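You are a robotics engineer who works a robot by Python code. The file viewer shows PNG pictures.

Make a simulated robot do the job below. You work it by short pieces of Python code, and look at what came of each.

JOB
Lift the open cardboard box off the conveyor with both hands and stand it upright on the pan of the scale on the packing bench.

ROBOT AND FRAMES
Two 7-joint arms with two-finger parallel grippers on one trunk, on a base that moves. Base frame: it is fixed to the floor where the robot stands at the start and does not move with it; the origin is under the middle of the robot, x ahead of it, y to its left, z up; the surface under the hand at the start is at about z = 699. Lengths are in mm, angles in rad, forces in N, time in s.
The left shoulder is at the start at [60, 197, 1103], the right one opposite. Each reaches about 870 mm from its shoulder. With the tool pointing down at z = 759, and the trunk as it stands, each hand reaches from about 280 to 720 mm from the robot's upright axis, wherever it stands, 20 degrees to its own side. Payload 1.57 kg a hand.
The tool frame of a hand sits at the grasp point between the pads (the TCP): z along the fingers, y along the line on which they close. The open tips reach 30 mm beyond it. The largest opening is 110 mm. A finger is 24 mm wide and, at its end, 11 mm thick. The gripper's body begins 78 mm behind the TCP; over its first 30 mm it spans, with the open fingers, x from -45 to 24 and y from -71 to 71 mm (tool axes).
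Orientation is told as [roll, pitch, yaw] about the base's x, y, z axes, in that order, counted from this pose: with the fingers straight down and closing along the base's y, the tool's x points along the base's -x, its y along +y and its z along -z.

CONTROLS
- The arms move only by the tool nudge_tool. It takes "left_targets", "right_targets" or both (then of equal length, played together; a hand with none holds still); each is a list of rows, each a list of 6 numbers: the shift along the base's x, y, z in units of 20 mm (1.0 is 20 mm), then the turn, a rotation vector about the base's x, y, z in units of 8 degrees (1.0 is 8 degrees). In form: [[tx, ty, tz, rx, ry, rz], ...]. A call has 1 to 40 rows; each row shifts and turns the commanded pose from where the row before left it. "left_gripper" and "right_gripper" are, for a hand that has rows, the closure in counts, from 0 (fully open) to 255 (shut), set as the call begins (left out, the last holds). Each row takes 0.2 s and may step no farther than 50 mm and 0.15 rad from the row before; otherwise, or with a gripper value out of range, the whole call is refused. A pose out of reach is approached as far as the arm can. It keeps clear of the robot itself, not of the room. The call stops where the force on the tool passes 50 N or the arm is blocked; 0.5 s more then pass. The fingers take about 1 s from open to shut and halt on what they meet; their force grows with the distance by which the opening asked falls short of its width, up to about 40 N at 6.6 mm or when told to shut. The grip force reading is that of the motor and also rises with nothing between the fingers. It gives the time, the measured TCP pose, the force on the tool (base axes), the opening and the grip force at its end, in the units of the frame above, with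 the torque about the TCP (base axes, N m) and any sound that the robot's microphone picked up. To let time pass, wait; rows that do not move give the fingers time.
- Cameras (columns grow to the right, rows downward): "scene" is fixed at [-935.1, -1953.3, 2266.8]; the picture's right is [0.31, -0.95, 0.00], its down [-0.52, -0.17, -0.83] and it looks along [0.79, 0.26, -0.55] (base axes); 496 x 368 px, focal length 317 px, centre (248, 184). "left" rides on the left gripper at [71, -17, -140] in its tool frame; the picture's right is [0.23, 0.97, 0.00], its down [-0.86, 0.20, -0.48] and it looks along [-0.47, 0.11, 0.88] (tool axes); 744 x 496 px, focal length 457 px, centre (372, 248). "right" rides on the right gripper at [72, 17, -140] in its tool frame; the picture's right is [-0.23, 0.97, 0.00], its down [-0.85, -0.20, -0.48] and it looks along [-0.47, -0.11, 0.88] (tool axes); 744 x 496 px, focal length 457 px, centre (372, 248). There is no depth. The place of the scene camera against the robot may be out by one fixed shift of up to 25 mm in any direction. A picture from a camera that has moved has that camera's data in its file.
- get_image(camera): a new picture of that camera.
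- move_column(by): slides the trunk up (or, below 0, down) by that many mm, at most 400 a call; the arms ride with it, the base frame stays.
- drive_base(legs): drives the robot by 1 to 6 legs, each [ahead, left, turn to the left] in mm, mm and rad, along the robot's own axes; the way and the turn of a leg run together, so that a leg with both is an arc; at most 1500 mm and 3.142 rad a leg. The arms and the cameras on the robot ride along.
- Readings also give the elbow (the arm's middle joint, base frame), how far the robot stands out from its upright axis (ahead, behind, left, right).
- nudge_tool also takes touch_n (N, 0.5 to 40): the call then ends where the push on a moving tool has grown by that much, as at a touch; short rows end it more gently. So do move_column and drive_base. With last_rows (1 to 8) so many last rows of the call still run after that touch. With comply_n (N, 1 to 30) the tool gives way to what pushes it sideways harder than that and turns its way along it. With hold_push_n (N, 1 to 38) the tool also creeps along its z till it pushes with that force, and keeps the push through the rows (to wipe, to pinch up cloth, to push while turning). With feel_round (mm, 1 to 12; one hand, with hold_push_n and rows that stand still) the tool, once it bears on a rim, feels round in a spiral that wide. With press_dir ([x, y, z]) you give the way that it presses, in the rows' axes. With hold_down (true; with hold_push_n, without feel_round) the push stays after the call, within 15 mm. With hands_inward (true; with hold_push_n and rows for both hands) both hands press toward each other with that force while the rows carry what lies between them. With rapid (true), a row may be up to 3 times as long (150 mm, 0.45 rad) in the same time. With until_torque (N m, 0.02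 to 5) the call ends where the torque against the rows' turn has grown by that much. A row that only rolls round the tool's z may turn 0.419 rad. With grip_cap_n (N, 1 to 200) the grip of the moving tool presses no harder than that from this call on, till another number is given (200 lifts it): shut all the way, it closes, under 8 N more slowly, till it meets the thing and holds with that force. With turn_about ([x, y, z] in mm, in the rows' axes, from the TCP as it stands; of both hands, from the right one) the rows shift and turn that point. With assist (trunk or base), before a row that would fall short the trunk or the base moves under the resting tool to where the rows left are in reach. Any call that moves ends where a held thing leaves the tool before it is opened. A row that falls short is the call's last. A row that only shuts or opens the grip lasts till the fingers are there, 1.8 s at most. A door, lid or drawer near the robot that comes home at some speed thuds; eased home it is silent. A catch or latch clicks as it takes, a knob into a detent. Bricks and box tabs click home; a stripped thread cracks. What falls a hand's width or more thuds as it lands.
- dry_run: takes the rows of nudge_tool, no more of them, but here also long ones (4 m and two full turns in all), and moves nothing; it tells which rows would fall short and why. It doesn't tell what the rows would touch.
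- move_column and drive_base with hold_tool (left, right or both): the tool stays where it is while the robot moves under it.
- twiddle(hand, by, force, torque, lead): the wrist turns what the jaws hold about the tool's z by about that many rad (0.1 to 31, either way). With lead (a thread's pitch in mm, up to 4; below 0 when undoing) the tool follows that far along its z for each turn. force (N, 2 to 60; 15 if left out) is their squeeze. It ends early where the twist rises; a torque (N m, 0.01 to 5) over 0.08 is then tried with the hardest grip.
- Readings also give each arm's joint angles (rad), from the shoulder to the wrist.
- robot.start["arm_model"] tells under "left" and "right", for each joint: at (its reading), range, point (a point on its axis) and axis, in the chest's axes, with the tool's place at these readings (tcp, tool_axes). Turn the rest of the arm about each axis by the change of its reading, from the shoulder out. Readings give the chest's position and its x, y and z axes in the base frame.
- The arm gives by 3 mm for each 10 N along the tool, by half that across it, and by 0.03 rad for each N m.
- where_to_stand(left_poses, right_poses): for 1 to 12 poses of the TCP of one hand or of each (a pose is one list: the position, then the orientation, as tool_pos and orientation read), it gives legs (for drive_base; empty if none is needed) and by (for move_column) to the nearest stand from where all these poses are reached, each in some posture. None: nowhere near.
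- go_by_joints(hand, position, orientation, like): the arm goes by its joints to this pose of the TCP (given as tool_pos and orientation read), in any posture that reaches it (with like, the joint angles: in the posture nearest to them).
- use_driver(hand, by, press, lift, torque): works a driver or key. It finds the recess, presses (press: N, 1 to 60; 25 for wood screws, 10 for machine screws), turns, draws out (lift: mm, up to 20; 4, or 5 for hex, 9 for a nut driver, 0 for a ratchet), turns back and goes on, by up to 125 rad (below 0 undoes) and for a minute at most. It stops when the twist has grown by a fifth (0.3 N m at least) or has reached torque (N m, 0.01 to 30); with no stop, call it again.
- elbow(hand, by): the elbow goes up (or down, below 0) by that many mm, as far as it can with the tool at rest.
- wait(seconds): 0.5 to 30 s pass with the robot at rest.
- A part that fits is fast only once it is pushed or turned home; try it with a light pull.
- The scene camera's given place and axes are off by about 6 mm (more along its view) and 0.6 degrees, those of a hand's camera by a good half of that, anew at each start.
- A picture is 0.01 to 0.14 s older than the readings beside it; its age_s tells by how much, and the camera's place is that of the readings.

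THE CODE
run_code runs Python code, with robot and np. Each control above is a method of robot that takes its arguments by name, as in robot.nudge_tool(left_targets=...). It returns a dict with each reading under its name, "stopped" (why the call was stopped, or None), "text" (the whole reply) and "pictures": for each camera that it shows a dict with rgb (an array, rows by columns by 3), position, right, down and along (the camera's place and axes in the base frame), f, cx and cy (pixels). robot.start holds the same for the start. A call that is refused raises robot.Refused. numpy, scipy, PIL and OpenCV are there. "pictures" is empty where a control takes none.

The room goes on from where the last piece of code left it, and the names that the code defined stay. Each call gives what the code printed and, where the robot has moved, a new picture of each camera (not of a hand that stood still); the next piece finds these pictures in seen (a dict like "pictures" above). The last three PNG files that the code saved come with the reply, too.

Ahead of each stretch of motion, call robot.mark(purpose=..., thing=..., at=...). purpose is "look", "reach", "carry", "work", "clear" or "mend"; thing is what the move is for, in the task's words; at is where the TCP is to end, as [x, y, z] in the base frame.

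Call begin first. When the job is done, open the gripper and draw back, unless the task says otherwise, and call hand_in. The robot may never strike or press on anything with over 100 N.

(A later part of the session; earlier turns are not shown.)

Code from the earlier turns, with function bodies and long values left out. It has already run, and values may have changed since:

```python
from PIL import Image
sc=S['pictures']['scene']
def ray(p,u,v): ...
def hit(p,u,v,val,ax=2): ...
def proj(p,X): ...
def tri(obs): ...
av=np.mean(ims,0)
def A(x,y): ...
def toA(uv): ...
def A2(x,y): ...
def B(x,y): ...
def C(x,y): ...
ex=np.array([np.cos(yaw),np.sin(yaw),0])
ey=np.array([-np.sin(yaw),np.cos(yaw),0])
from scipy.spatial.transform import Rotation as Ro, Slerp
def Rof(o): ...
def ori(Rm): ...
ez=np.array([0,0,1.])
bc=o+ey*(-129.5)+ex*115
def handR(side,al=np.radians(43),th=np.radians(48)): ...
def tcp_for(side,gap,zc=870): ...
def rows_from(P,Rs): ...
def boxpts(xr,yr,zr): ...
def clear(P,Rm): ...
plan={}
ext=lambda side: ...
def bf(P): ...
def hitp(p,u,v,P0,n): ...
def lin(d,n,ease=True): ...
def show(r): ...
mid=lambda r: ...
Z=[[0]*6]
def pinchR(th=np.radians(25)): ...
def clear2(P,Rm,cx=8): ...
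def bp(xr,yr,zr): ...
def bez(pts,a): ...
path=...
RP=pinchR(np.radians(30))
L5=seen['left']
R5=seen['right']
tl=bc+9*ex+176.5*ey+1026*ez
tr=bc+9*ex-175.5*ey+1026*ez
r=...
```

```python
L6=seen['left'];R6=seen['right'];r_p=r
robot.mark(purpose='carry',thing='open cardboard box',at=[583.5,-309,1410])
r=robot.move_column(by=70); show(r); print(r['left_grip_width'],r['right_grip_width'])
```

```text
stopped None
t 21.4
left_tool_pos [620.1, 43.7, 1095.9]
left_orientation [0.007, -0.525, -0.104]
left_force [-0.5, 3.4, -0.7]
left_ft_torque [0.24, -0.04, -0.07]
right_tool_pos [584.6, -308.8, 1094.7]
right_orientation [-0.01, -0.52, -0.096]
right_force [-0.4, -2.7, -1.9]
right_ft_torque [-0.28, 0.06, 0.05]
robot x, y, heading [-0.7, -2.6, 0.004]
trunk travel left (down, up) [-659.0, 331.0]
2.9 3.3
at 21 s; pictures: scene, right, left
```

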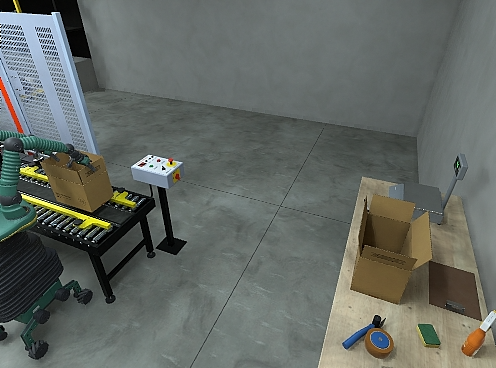

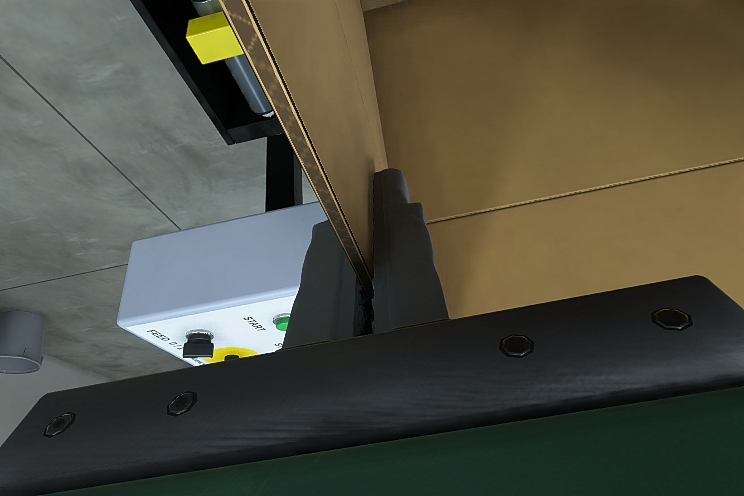

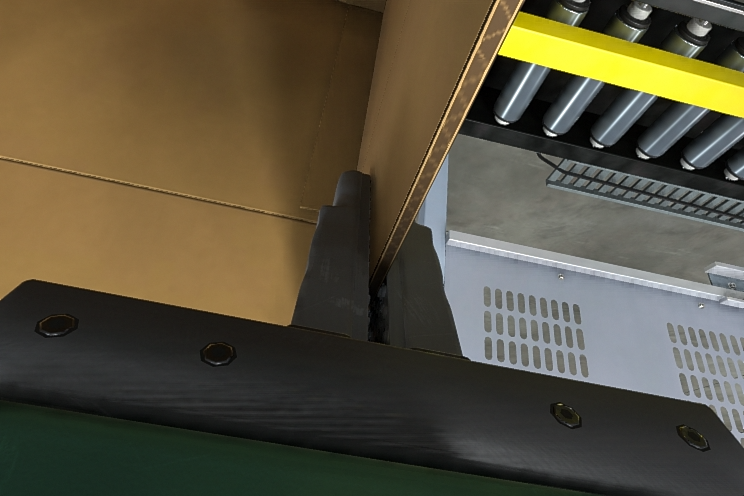

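```python
import copy
L7=seen['left'];R7=seen['right']
def Rz(a): return Ro.from_euler('z',a).as_matrix()
def leg(a,b):
    th=b[2]-a[2]; d=Rz(-a[2])[:2,:2]@(np.array(b[:2])-a[:2])
    V=np.eye(2) if abs(th)<1e-6 else np.array([[np.sin(th),-(1-np.cos(th))],[1-np.cos(th),np.sin(th)]])/th
    return [float(v) for v in np.linalg.solve(V,d)]+[float(th)]
def along_leg(a,l,s):
    th=l[2]*s
    V=np.eye(2) if abs(th)<1e-6 else np.array([[np.sin(th),-(1-np.cos(th))],[1-np.cos(th),np.sin(th)]])/th
    return np.r_[np.array(a[:2])+Rz(a[2])[:2,:2]@V@(np.array(l[:2])*s),a[2]+th]
pose0=np.array(r['robot x, y, heading'])
def camat(p,pose,dz):
    q=dict(p);M=Rz(pose[2]-pose0[2])
    q['position']=M@(p['position']-[*pose0[:2],0])+[pose[0],pose[1],dz]
    for k in ('right','down','along'): q[k]=M@p[k]
    return q
pan=[(1265,-2475,1000),(1250,-2700,1000),(935,-2680,1000),(950,-2445,1000)]
for pose in [(1100,-1500,-0.85),(1150,-1600,-0.8),(1150,-1600,-0.9)]:
    print(pose,[proj(camat(R7,pose,315),X) for X in pan])
way=[pose0,(-150,-230,0.0),(-130,-880,-0.3),(1150,-1600,-0.82)]
for a,b in zip(way[:-1],way[1:]):
    l=leg(a,b);ps=np.array([along_leg(a,l,s) for s in np.linspace(0,1,21)])
    print(l,'corner',np.linalg.norm(ps[:,:2]-[245,-530],axis=1).min(), 'box outer corner',[ (p[:2]+Rz(p[2])[:2,:2]@[700,-330]).round() for p in ps[::5]])
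print(hit(sc,0,368,0),hit(sc,150,368,0),hit(sc,315,368,0))
```

```text
(1100, -1500, -0.85) [array([251.9, 122.8]), array([216.9, 215.2]), array([-11. , 172.3]), array([-44.7,  31.1])]
(1150, -1600, -0.8) [array([185.3,  42.2]), array([152.4, 166.6]), array([-144.6,   92. ]), array([-231.9, -128.7])]
(1150, -1600, -0.9) [array([264.6,  56.4]), array([230. , 176.5]), array([-23.2, 127.3]), array([-84.4, -60.6])]
[-149.7546009332814, -227.1010967999183, -0.004] corner 496.00907249767124 box outer corner [array([ 701., -330.]), array([ 663., -387.]), array([ 625., -445.]), array([ 588., -503.]), array([ 550., -560.])]
[117.34977451676995, -642.1176717950202, -0.3] corner 361.39362079663664 box outer corner [array([ 550., -560.]), array([ 547., -773.]), array([ 527., -985.]), array([  492., -1195.]), array([  441., -1402.])]
[1483.5994181156605, 70.68838833822757, -0.52] corner 444.43014268688427 box outer corner [array([  441., -1402.]), array([  721., -1588.]), array([  975., -1808.]), array([ 1198., -2059.]), array([ 1386., -2337.])]
[-397.8   24.1    0. ] [ -76.5 -961.2    0. ] [  276.9 -2045.1     0. ]
at 21 s; pictures: none, as the robot has not moved
```

```python
robot.mark(purpose='carry',thing='open cardboard box to the scale pan',at=[925,-2560,1326])
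r=robot.move_column(by=315); show(r)
way=[pose0,(-150,-230,0.0),(-150,-880,-0.3),(1130,-1480,-0.97)]
if not r['stopped']:
    r=robot.drive_base(legs=[leg(a,b) for a,b in zip(way[:-1],way[1:])]); print(r['text'])
```

```text
stopped None
t 25.5
left_tool_pos [620.5, 43.2, 1410.4]
left_orientation [0.009, -0.525, -0.106]
left_force [0.9, 3.7, -0.8]
left_ft_torque [0.26, -0.04, -0.04]
right_tool_pos [583.4, -309.9, 1408.7]
right_orientation [-0.009, -0.523, -0.097]
right_force [-1.2, -3.7, -0.6]
right_ft_torque [-0.25, 0.07, 0.04]
robot x, y, heading [-0.7, -2.6, 0.004]
trunk travel left (down, up) [-974.0, 16.0]
t: 37.3
left_tool_pos: [1505.0, -1981.7, 1410.5]
left_orientation: [0.008, -0.523, -1.078]
left_force: [3.0, 1.4, -1.5]
left_ft_torque: [0.1, -0.21, -0.03]
left_grip_width: 2.9
left_grasp_force: 40.0
left_joint angles: [-0.309, 0.454, 0.01, 1.618, -0.222, 0.565, 0.37]
left_elbow: [1366.3, -1592.5, 1741.7]
right_tool_pos: [1193.0, -2149.0, 1409.0]
right_orientation: [-0.009, -0.521, -1.072]
right_force: [-3.1, -2.3, -1.3]
right_ft_torque: [-0.07, 0.24, 0.06]
right_grip_width: 3.3
right_grasp_force: 39.8
right_joint angles: [0.094, 0.325, -0.175, 1.827, 0.264, 0.483, -0.346]
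right_elbow: [1049.3, -1771.3, 1759.5]
trunk travel left (down, up): [-973.0, 17.0]
robot x, y, heading: [1120.1, -1489.0, -0.973]
stands out: [647.0, 326.0, 306.0, 363.0]
chest position: [1123.4, -1495.9, 1477.2]
chest axes: [[0.5609, -0.8279, -0.004], [0.8279, 0.5609, 0.0007], [0.0016, -0.0037, 1.0]]
cut short: leg 3
at 37 s; pictures: scene, right, left
```

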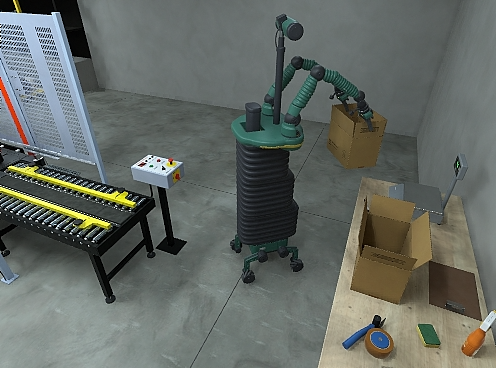

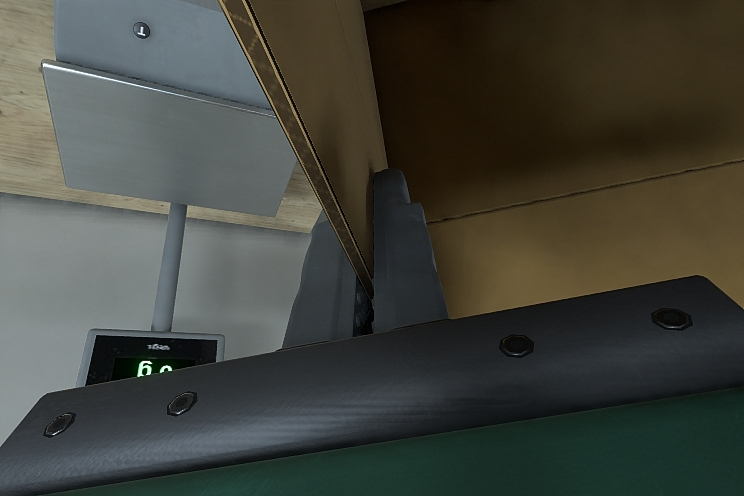

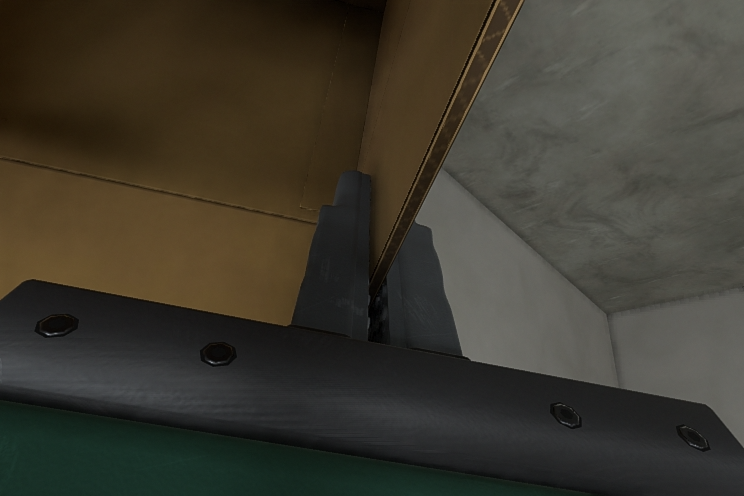

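```python
R8=seen['right'];S8=seen['scene'];print(r['stopped'])
Image.fromarray(S8['rgb']).crop((315,85,415,185)).resize((1200,1200),Image.BICUBIC).save('a.png')
Image.fromarray(R8['rgb']).crop((0,0,372,248)).resize((1488,992),Image.BICUBIC).save('b.png')
pl=np.array(r['left_tool_pos']);pr=np.array(r['right_tool_pos']);m=(pl+pr)/2
by=(pl-pr);by[2]=0;by/=np.linalg.norm(by);bx=np.cross(by,ez)
for sx,sy,dz in [(-1,-1,-326),(1,-1,-326),(-1,1,-326),(-1,-1,-79),(1,-1,-79),(1,-1,33),(-1,1,-79)]:
    print(sx,sy,dz,(proj(sc,m+sx*114*bx+sy*178*by+dz*ez)-[315,85])*12)
for z in (980,1000,1020):
    print(z,[hit(R8,u,v,z) for u,v in [(42,66),(66,186),(275,216),(275,117),(297,160)]])
print(tri([(R8,66,186),(sc,*B(880,828))]),tri([(R8,275,216),(sc,*B(825,515))]))
```

```text
None
-1 -1 -326 [ 422.9 1048.2]
1 -1 -326 [ 775.  1013.8]
-1 1 -326 [190.2 777.9]
-1 -1 -79 [501.2 672.8]
1 -1 -79 [874.1 642. ]
1 -1 33 [923.3 457.6]
-1 1 -79 [246.  432.5]
980 [array([  918. , -2457.7,   980. ]), array([  894.5, -2685.7,   980. ]), array([ 1223.2, -2716.5,   980. ]), array([ 1195.7, -2481.9,   980. ]), array([ 1239.7, -2562.8,   980. ])]
1000 [array([  926.8, -2440.9,  1000. ]), array([  904.3, -2660. ,  1000. ]), array([ 1220.2, -2689.6,  1000. ]), array([ 1193.7, -2464.1,  1000. ]), array([ 1236. , -2541.9,  1000. ])]
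1020 [array([  935.7, -2424.1,  1020. ]), array([  914. , -2634.3,  1020. ]), array([ 1217.1, -2662.7,  1020. ]), array([ 1191.8, -2446.4,  1020. ]), array([ 1232.3, -2521. ,  1020. ])]
(array([  914. , -2634.2,  1019.8]), [array([-0.1, -0.1]), array([ 0., -0.])]) (array([ 1215.8, -2652.7,  1026.4]), [array([-0.1, -0.5]), array([ 0.1, -0.1])])
at 37 s; pictures: a.png, b.png
```

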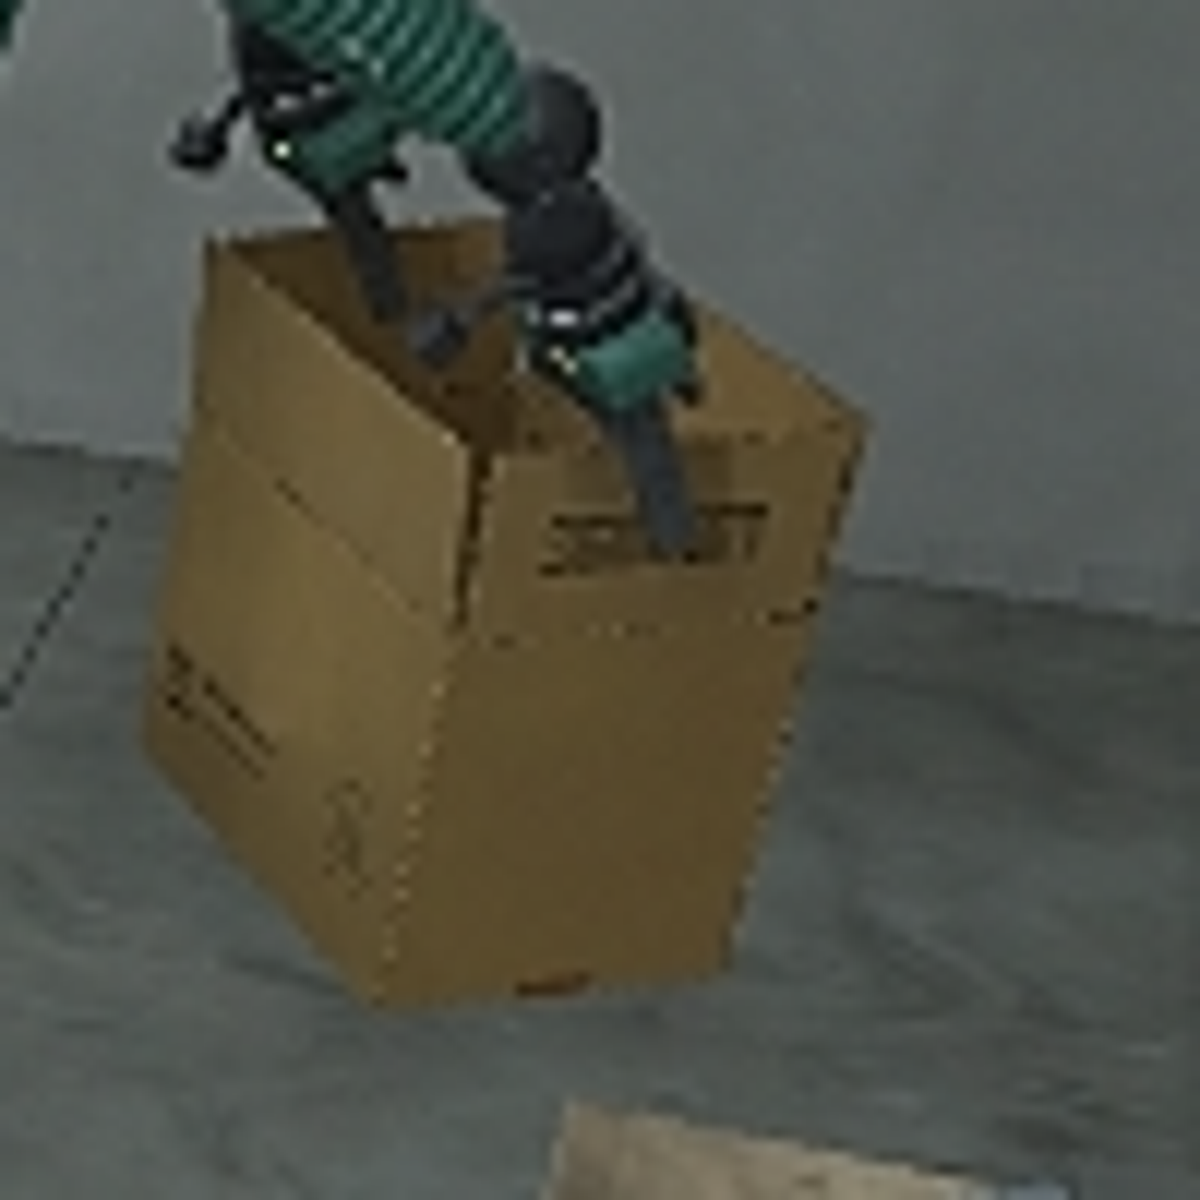

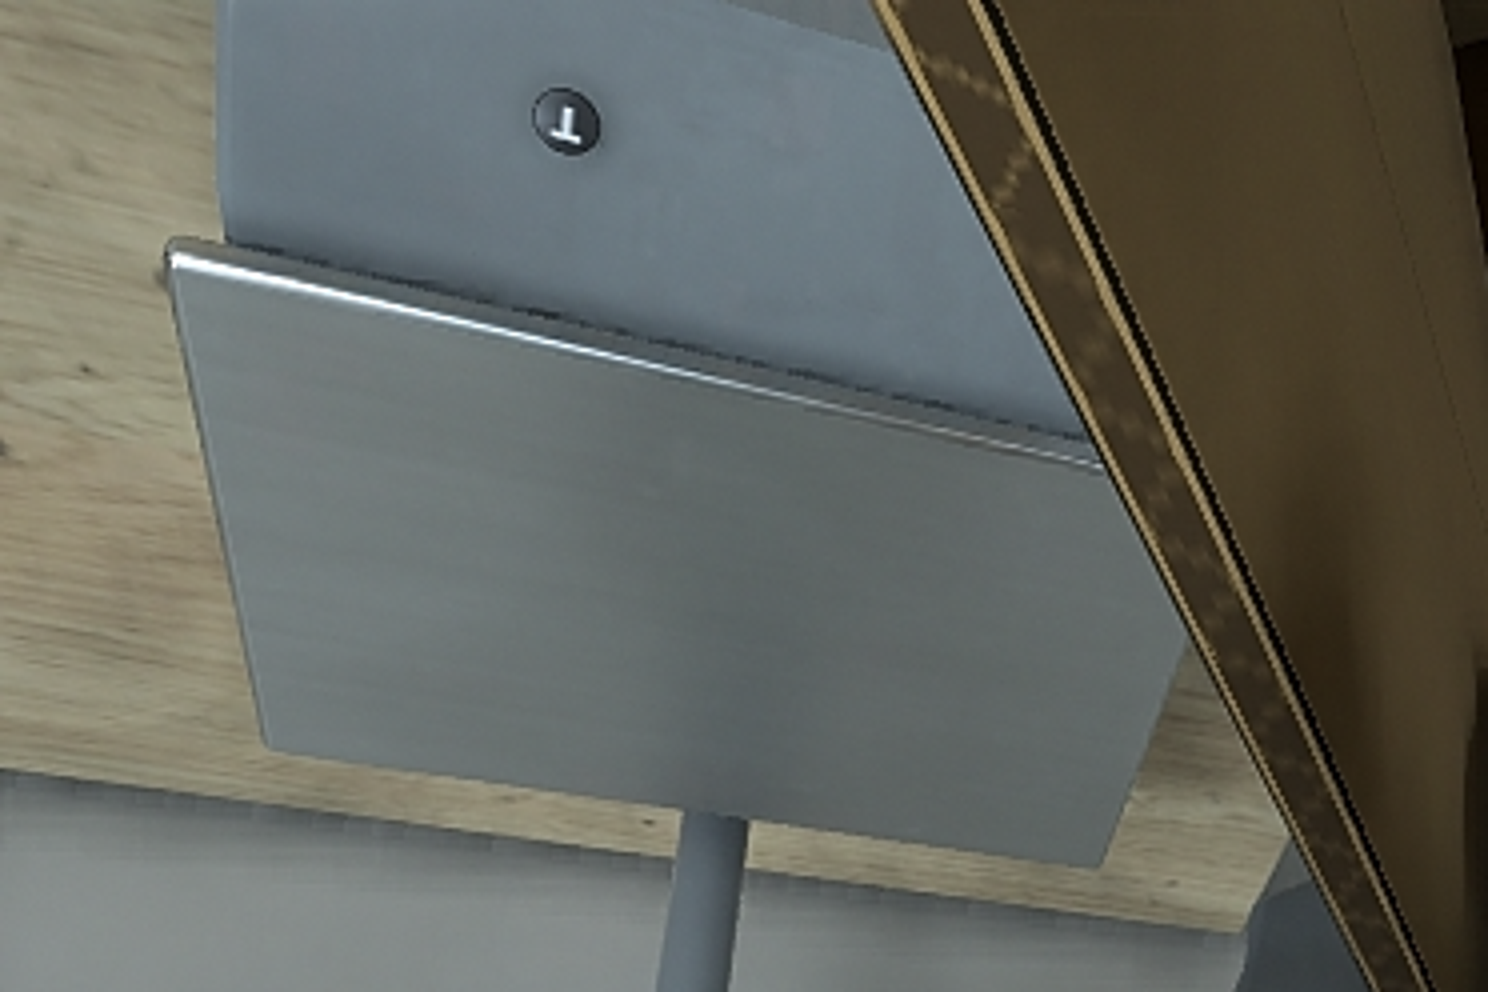

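```python
from scipy.optimize import least_squares
obs=[]
for (sx,sy,dz),(x,y) in zip([(-1,-1,-326),(1,-1,-326),(-1,1,-326),(-1,-1,-79),(1,-1,-79),(1,-1,33),(-1,1,-79)],[(372,1011),(727,974),(137,747),(452,640),(825,604),(872,420),(190,398)]):
    obs.append((m+sx*114*bx+sy*178*by+dz*ez,(315+x/12,85+y/12)))
for P,xy in zip(([390.9,-224.8+60,936.6],[390.9,-224.8-60,936.6],[443.4,74.1+60,883],[443.4,74.1-60,883],bc+120*ex-178*ey+700*ez,bc-109*ex-178*ey+947*ez),[(375,637),(545,672),(85,570),(238,603),(1020,700),(668,583)]):
    obs.append((np.array(P),A(*xy)))
def adj(x):
    q=dict(sc);M=Ro.from_rotvec(x[3:]).as_matrix();q['position']=sc['position']+x[:3]
    for k in ('right','down','along'): q[k]=M@sc[k]
    return q
f=lambda x:np.r_[np.concatenate([(proj(adj(x),P)-uv)/0.4 for P,uv in obs]),x[:3]/16,x[3:]/0.011]
so=least_squares(f,np.zeros(6),x_scale=[10,10,10,.01,.01,.01]);print(so.x[:3],np.degrees(so.x[3:]),so.fun*0.4)
SC=adj(so.x)
print(tri([(R8,66,187),(SC,*B(880,828))]),tri([(R8,275.5,217),(SC,*B(825,515))]))
print('scene pan',[hit(SC,*B(*p),1000) for p in [(412,440),(825,515),(880,828),(400,660)]])
print('pole top',tri([(R8,161,331),(SC,*B(1030,385))]))
print('display low corner -x',tri([(R8,92,333),(SC,*B(1040,412))]))
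print('bench back corner',tri([(R8,311,233),(SC,*B(1100,625))]))
print('bench front',hit(SC,*C(278,281),900),hit(SC,*C(12,1428),900))
print('box2 flaps',hit(SC,*C(345,385),1250),hit(SC,*C(597,440),1250),hit(SC,*C(303,398),1250))
```

```text
[-2.9  1.9 -2.3] [-0.3  0.3 -0.8] [ 0.2  0.1 -0.3  0.2  0.4 -0.3 -0.  -0.3 -0.3  0.1 -0.2  0.1  0.6  0.
  0.4 -0.3  0.2 -0.2  0.  -0.1  0.1  0.   0.4  0.3 -1.2  0.4 -0.1  0.
 -0.1 -0.2  0.2 -0.5]
(array([  904.2, -2664.5,  1001.5]), [array([0.4, 1.7]), array([-0.4,  0.3])]) (array([ 1221.5, -2692.9,   999.8]), [array([-0. ,  0.1]), array([-0.,  0.])])
scene pan [array([ 1234.2, -2468.2,  1000. ]), array([ 1221.2, -2692.9,  1000. ]), array([  909.7, -2668.1,  1000. ]), array([  992.3, -2440.8,  1000. ])]
pole top (array([ 1056.7, -2706.8,  1203. ]), [array([-1.7, -6.2]), array([ 1. , -1.2])])
display low corner -x (array([  977.2, -2684.2,  1223.8]), [array([-0.5, -1.6]), array([ 0.3, -0.3])])
bench back corner (array([ 1326.8, -2895.8,   889.1]), [array([0.2, 0.8]), array([-0.2,  0.2])])
bench front [ 1380.1 -2193.7   900. ] [ -215.2 -2034.3   900. ]
box2 flaps [  618.9 -2192.2  1250. ] [  598.4 -2402.8  1250. ] [  586.1 -2155.4  1250. ]
at 37 s; pictures: none, as the robot has not moved
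```

```python
pose=np.array(r['robot x, y, heading'])
goal=np.array([1075,-2555.])
l=leg(pose,(1202,-1846,-1.560));print(l)
robot.mark(purpose='carry',thing='open cardboard box to the scale pan',at=[899,-2538,1326])
r=robot.drive_base(legs=[l]);print(r['text'])
```

```text
[370.4332141634379, -29.245745249962415, -0.5870000000000001]
t: 40.3
left_tool_pos: [1252.5, -2469.5, 1410.9]
left_orientation: [0.01, -0.521, -1.664]
left_force: [-0.3, -0.1, -1.3]
left_ft_torque: [0.03, -0.02, 0.0]
left_grip_width: 2.9
left_grasp_force: 40.5
left_joint angles: [-0.307, 0.457, 0.01, 1.611, -0.22, 0.571, 0.368]
left_elbow: [1349.1, -2068.5, 1736.9]
right_tool_pos: [899.2, -2438.5, 1408.9]
right_orientation: [-0.007, -0.52, -1.656]
right_force: [-1.5, -0.3, -0.6]
right_ft_torque: [-0.01, 0.0, 0.02]
right_grip_width: 3.3
right_grasp_force: 40.9
right_joint angles: [0.094, 0.33, -0.175, 1.82, 0.264, 0.489, -0.346]
right_elbow: [989.3, -2042.5, 1759.8]
trunk travel left (down, up): [-973.0, 17.0]
robot x, y, heading: [1202.3, -1848.0, -1.563]
stands out: [647.0, 303.0, 308.0, 364.0]
chest position: [1201.8, -1855.4, 1476.2]
chest axes: [[0.0109, -0.9999, -0.0037], [0.9999, 0.0109, 0.0012], [-0.0012, -0.0037, 1.0]]
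at 40 s; pictures: scene, right, left
```

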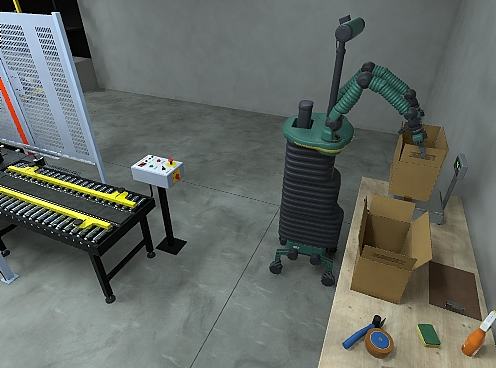

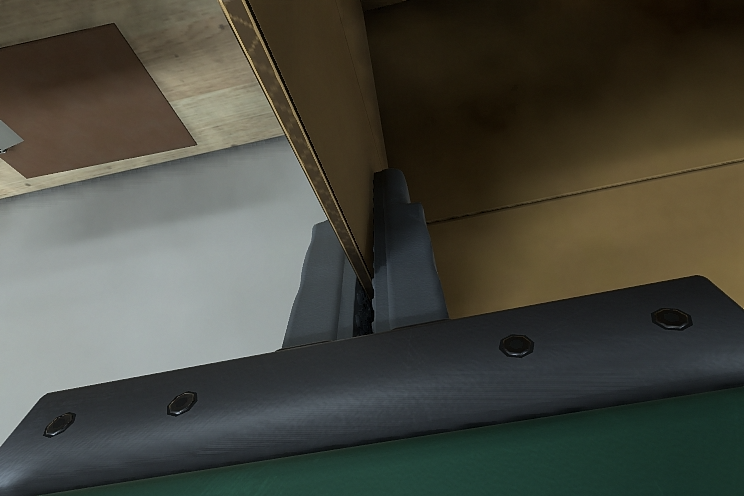

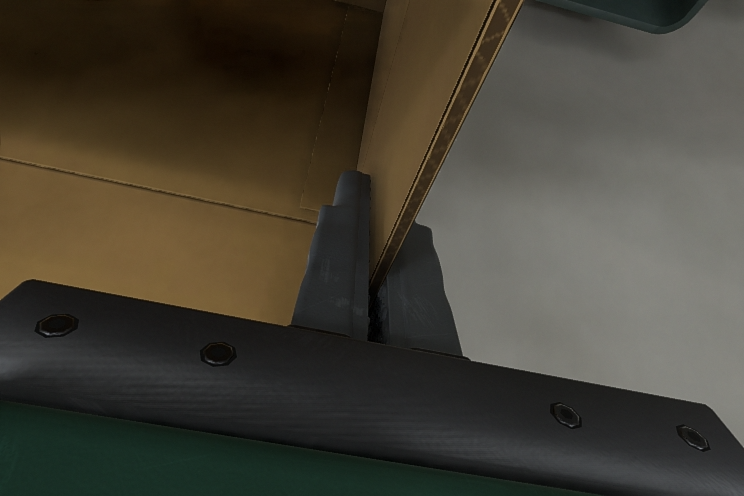

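```python
m=(np.array(r['left_tool_pos'])+r['right_tool_pos'])/2
D=np.r_[goal,1346]-m
t=np.linspace(0,1,11); s=0.3*t+0.7*(3*t**2-2*t**3)
P=[bez([np.zeros(3),[D[0]*.9,D[1]*.9,-15],D],a) for a in s]
rows=rows_from(P,[np.eye(3)]*11)
d=robot.dry_run(left_targets=rows+[[0,0,-1.5,0,0,0]],right_targets=rows+[[0,0,-1.5,0,0,0]]);print(D,d['text'])
if 'every row' in d['text']:
    r=robot.nudge_tool(left_targets=rows,right_targets=rows);show(r)
    s9=robot.get_image(camera='scene')['pictures']['scene']
    Image.fromarray(s9['rgb']).crop((375,115,485,235)).resize((1100,1200),Image.BICUBIC).save('a.png')
```

```text
[  -0.8 -101.   -63.9] every row is in reach
stopped None
t 43.5
left_tool_pos [1253.0, -2568.6, 1348.8]
left_orientation [0.007, -0.522, -1.662]
left_force [-2.0, 0.0, -1.7]
left_ft_torque [-0.01, 0.0, -0.01]
right_tool_pos [899.9, -2537.2, 1345.9]
right_orientation [-0.005, -0.522, -1.655]
right_force [1.1, 0.8, -1.2]
right_ft_torque [0.02, -0.07, 0.07]
robot x, y, heading [1202.5, -1848.0, -1.563]
trunk travel left (down, up) [-973.0, 17.0]
at 44 s; pictures: scene, right, left, a.png
```

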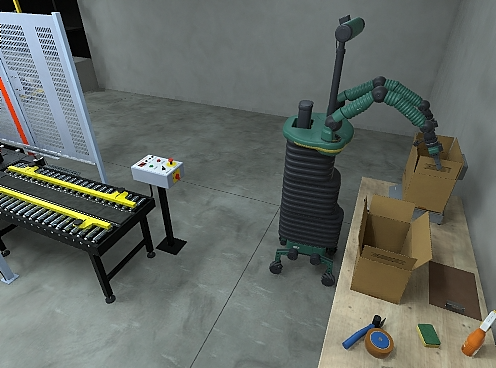

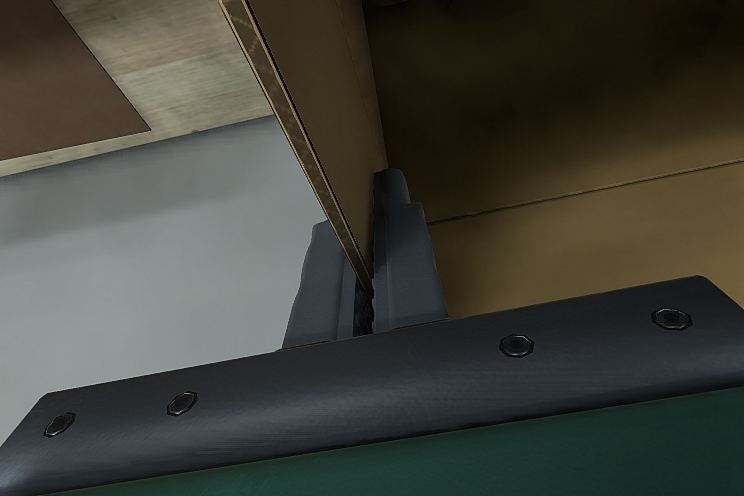

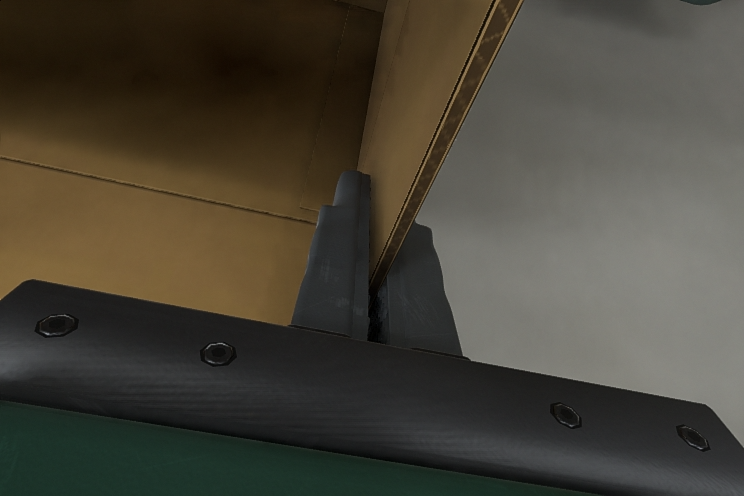

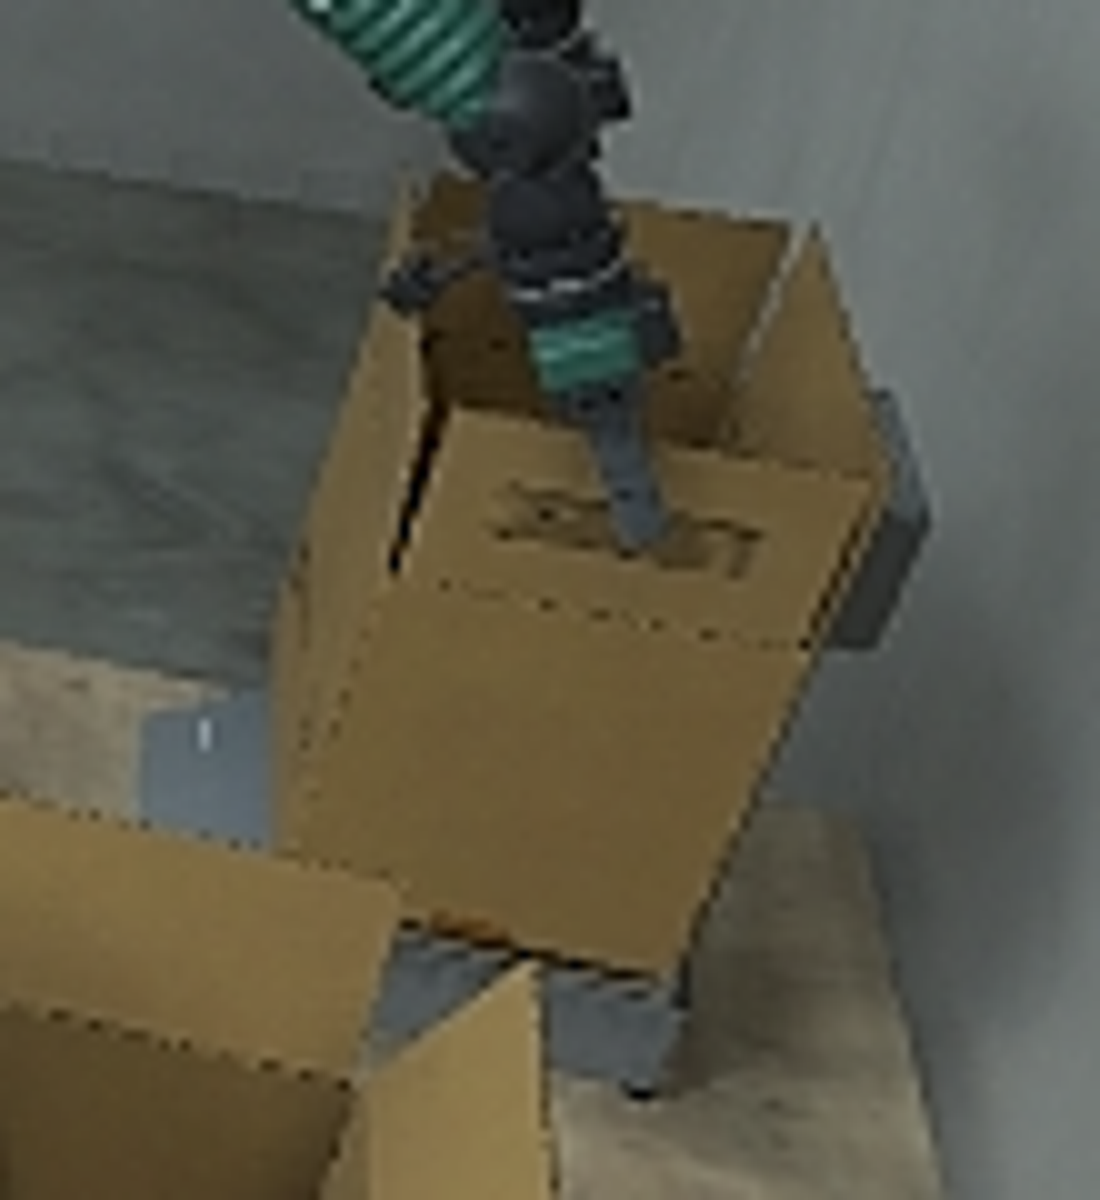

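```python
rows=lin([-1.5,-1,-14],3,False)+lin([0,0,-18],15,False)
r=robot.nudge_tool(left_targets=rows,right_targets=rows,touch_n=3);print(r['text'])
```

```text
t: 45.6
left_tool_pos: [1252.6, -2568.8, 1331.6]
left_orientation: [0.01, -0.522, -1.666]
left_force: [-0.4, -0.8, -1.1]
left_ft_torque: [-0.13, 0.0, 0.0]
left_grip_width: 2.9
left_grasp_force: 40.0
left_joint angles: [-0.25, 0.874, 0.026, 1.157, -0.192, 0.599, 0.29]
left_elbow: [1337.6, -2157.9, 1647.6]
right_tool_pos: [897.7, -2537.0, 1328.0]
right_orientation: [-0.007, -0.522, -1.658]
right_force: [0.8, -0.6, 0.5]
right_ft_torque: [0.04, -0.06, 0.02]
right_grip_width: 3.3
right_grasp_force: 40.0
right_joint angles: [0.112, 0.733, -0.133, 1.435, 0.284, 0.466, -0.309]
right_elbow: [978.6, -2143.1, 1685.7]
left joints allow a turn about the tool's z of: [3.665, -2.793]
right joints allow a turn about the tool's z of: [3.84, -3.491]
trunk travel left (down, up): [-973.0, 17.0]
robot x, y, heading: [1202.5, -1848.0, -1.563]
stands out: [746.0, 303.0, 308.0, 366.0]
chest position: [1202.0, -1853.9, 1478.0]
chest axes: [[0.011, -0.9999, -0.0034], [0.9999, 0.011, 0.0009], [-0.0008, -0.0034, 1.0]]
stopped in row 8 (right hand): the force on the tool changed by as much as was asked; the commanded pose now lies on the row's line, as far along as the tool got
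at 46 s; pictures: scene, right, left
```

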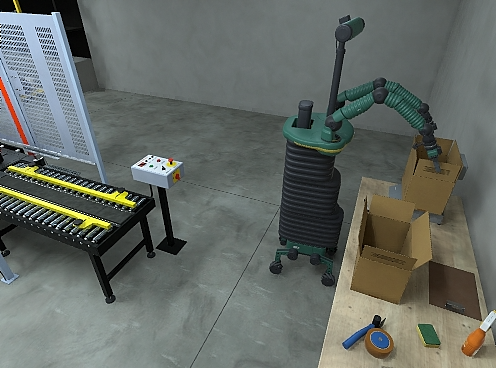

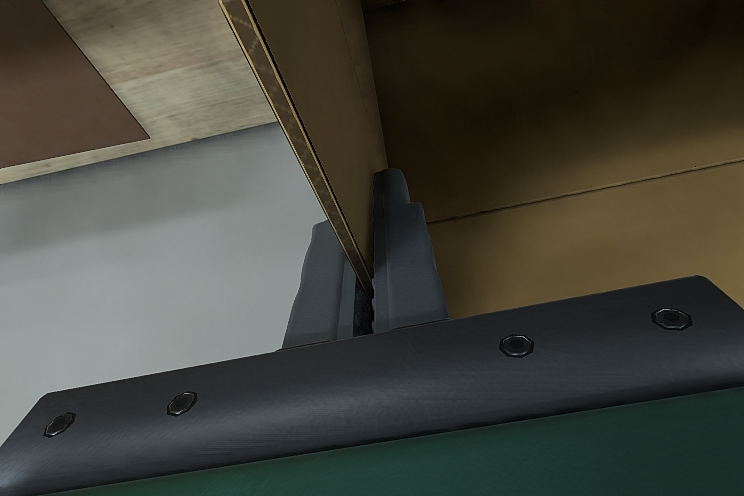

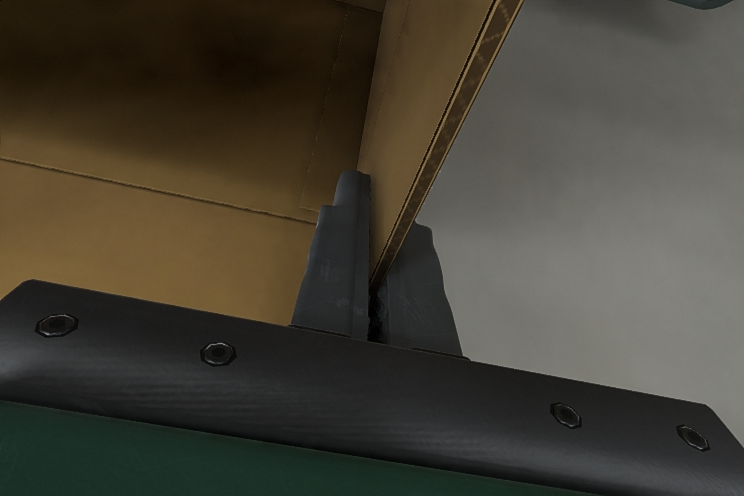

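```python
r=robot.nudge_tool(left_targets=lin([0,0,-3.4],3,False),right_targets=Z*3,touch_n=3);show(r)
back=np.array([0.095,0.995,0])
t=np.linspace(0,1,11); s=0.2*t+0.8*(3*t**2-2*t**3)
P=[bez([np.zeros(3),back*50+ez*105,back*130+ez*135],a) for a in s]
rows=Z*4+rows_from(P,[np.eye(3)]*11)
d=robot.dry_run(left_targets=rows,right_targets=rows);print(d['text'])
if 'every row' in d['text'] and abs(r['left_tool_pos'][2]-r['right_tool_pos'][2])<2.5:
    robot.mark(purpose='clear',thing='open cardboard box',at=[float(v) for v in r['right_tool_pos']+P[-1]])
    r=robot.nudge_tool(left_targets=rows,right_targets=rows,left_gripper=0,right_gripper=0);print(r['text'])
    s9=np.mean([robot.get_image(camera='scene')['pictures']['scene']['rgb'] for i in range(4)],0).astype(np.uint8)
    Image.fromarray(s9).crop((375,115,485,235)).resize((1100,1200),Image.BICUBIC).save('a.png')
```

```text
stopped stopped in row 3 (left hand): the force on the tool changed by as much as was asked; the commanded pose now lies on the row's line, as far along as the tool got
t 46.9
left_tool_pos [1252.4, -2570.2, 1330.6]
left_orientation [0.008, -0.522, -1.666]
left_force [-0.6, 0.6, -0.7]
left_ft_torque [0.03, 0.06, -0.03]
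right_tool_pos [897.5, -2536.7, 1328.1]
right_orientation [-0.004, -0.522, -1.658]
right_force [1.3, 0.5, 0.1]
right_ft_torque [-0.07, -0.01, -0.03]
robot x, y, heading [1202.5, -1848.0, -1.563]
trunk travel left (down, up) [-973.0, 17.0]
every row is in reach
at 47 s; pictures: scene
```

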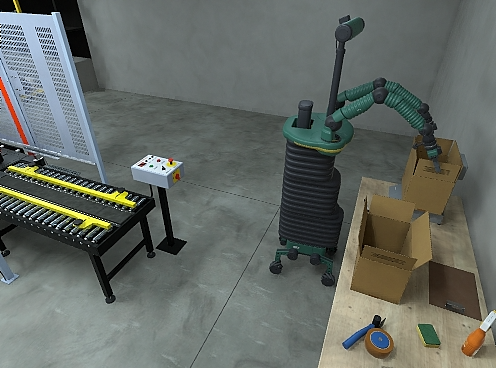

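```python
robot.mark(purpose='clear',thing='open cardboard box',at=[float(v) for v in r['right_tool_pos']+P[-1]])
r=robot.nudge_tool(left_targets=rows,right_targets=rows,left_gripper=0,right_gripper=0);print(r['text'])
s9=np.mean([robot.get_image(camera='scene')['pictures']['scene']['rgb'] for i in range(4)],0).astype(np.uint8)
Image.fromarray(s9).crop((375,115,485,235)).resize((1100,1200),Image.BICUBIC).save('a.png')
```

```text
t: 51.2
left_tool_pos: [1264.7, -2439.1, 1465.1]
left_orientation: [0.01, -0.518, -1.666]
left_force: [-0.4, -0.4, 0.6]
left_ft_torque: [-0.01, 0.0, -0.01]
left_grip_width: 110.0
left_grasp_force: 0.2
left_joint angles: [-0.288, 0.309, 0.028, 1.653, -0.19, 0.679, 0.326]
left_elbow: [1365.6, -2029.0, 1762.1]
right_tool_pos: [910.3, -2407.6, 1462.6]
right_orientation: [-0.003, -0.518, -1.659]
right_force: [-1.1, -0.6, 0.3]
right_ft_torque: [0.02, 0.01, 0.0]
right_grip_width: 109.8
right_grasp_force: 0.1
right_joint angles: [0.058, 0.178, -0.197, 1.841, 0.178, 0.616, -0.26]
right_elbow: [993.9, -1998.7, 1777.4]
left joints allow a turn about the tool's z of: [3.84, -3.316]
right joints allow a turn about the tool's z of: [3.84, -2.967]
trunk travel left (down, up): [-973.0, 17.0]
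robot x, y, heading: [1202.4, -1847.9, -1.563]
stands out: [622.0, 303.0, 308.0, 371.0]
chest position: [1201.7, -1853.2, 1477.0]
chest axes: [[0.011, -0.9999, -0.0023], [0.9999, 0.011, 0.0007], [-0.0007, -0.0023, 1.0]]
at 51 s; pictures: scene, right, left, a.png
```

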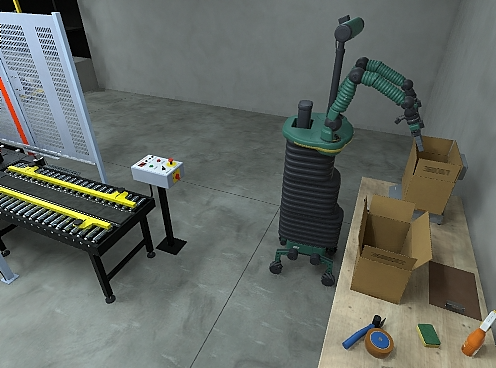

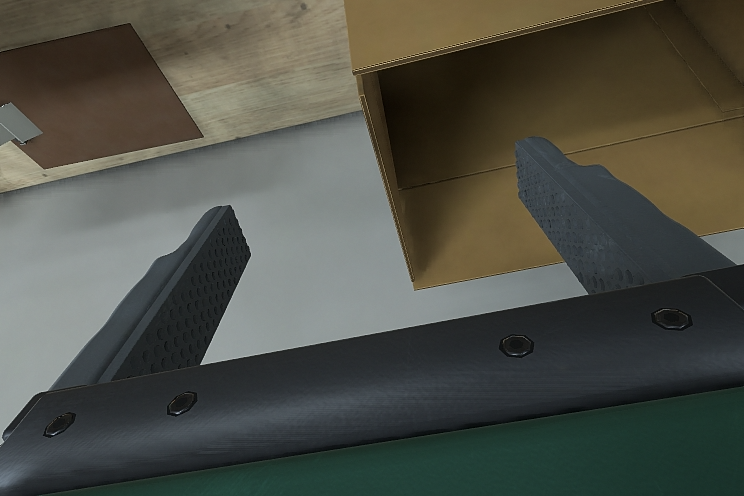

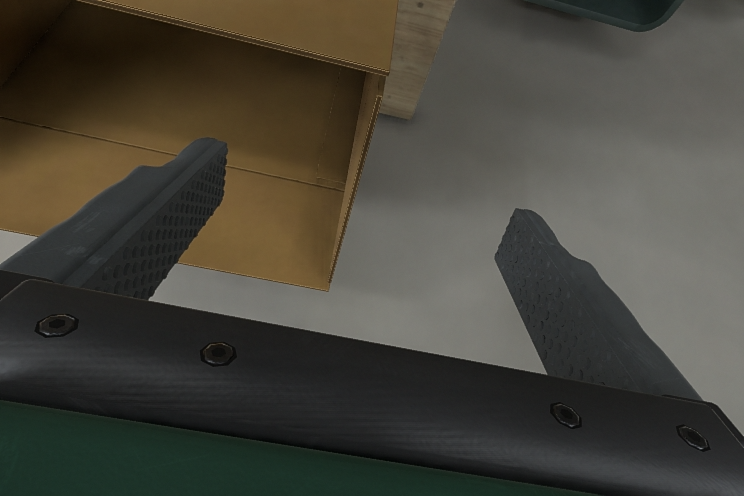

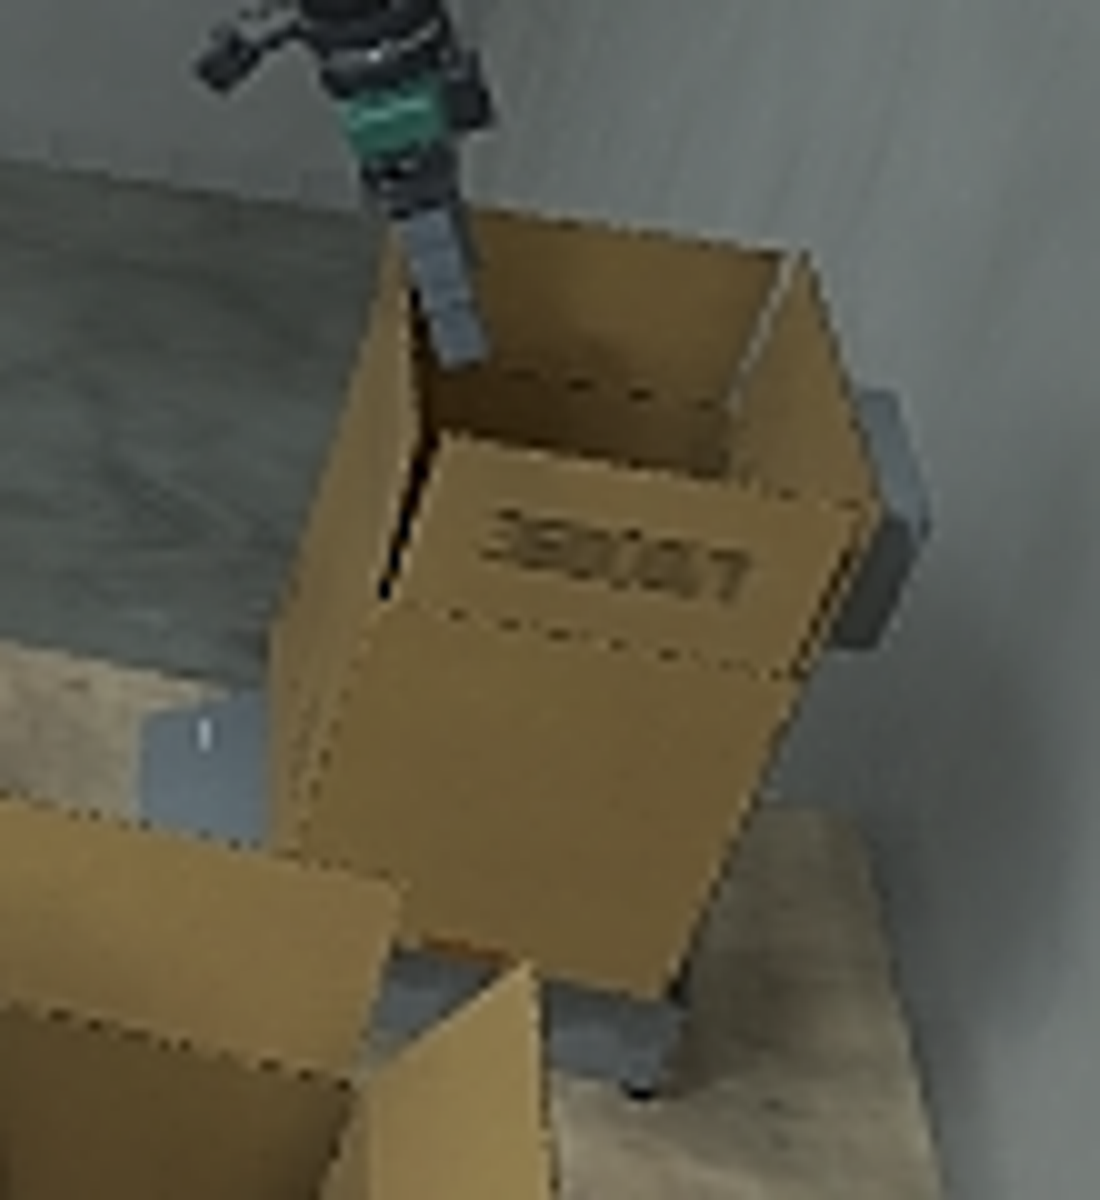

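```python
L9=seen['left'];R9=seen['right']
print('far rim',hit(R9,398,190,1251),hit(L9,345,191,1251))
print('end flap tops',hit(R9,361,96,1360),hit(R9,412,280,1360),hit(L9,380,97,1360),hit(L9,333,282,1360))
print('bottom corner',hit(SC,375+66.2,115+100.0,1002))
for p,pts in ((R9,[(417,289),(744,229)]),(L9,[(329,291),(0,230)])): print('far flap top',[hit(p,u,v,1366) for u,v in pts])
Image.fromarray(np.hstack([av.astype(np.uint8)[110:,310:],s9[110:,310:]])).resize((1488,1032),Image.BICUBIC).save('a.png')
```

```text
far rim [  891.7 -2648.6  1251. ] [ 1239.8 -2683.   1251. ]
end flap tops [  909.2 -2432.6  1360. ] [  890.4 -2641.7  1360. ] [ 1260.5 -2466.   1360. ] [ 1243.6 -2680.3  1360. ]
bottom corner [  891.8 -2652.3  1002. ]
far flap top [array([  892.4, -2649.5,  1366. ]), array([ 1170.1, -2679. ,  1366. ])]
far flap top [array([ 1241.1, -2687.7,  1366. ]), array([  958.2, -2661.7,  1366. ])]
at 51 s; pictures: a.png
```

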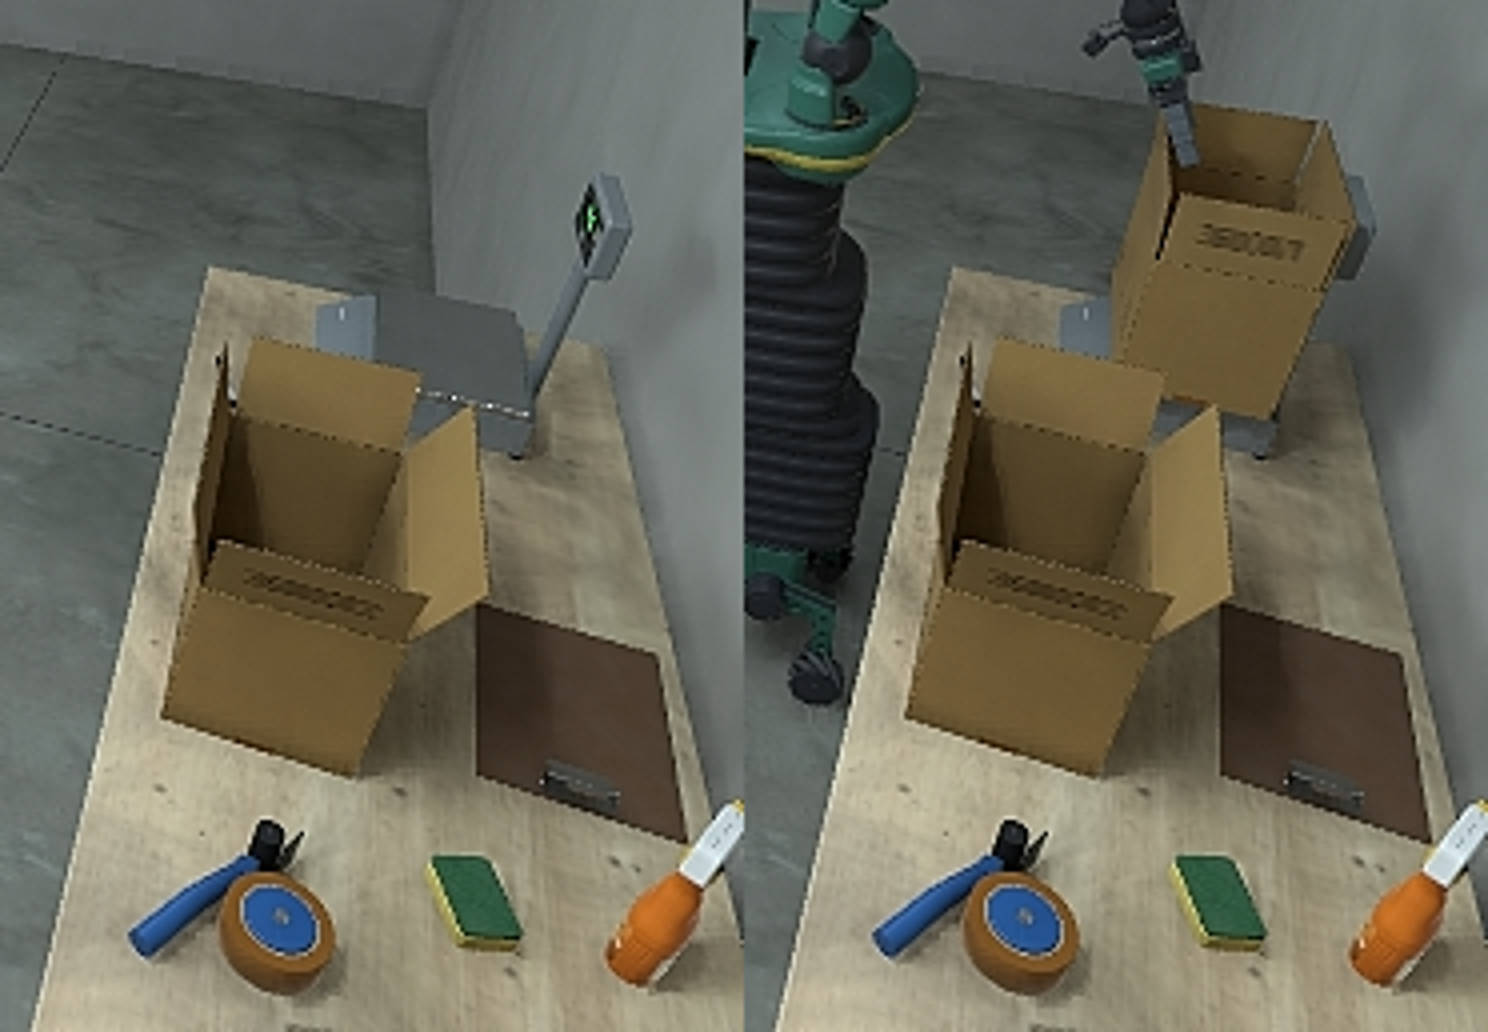

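Request:
hand_in()

```text
Handed in.
```

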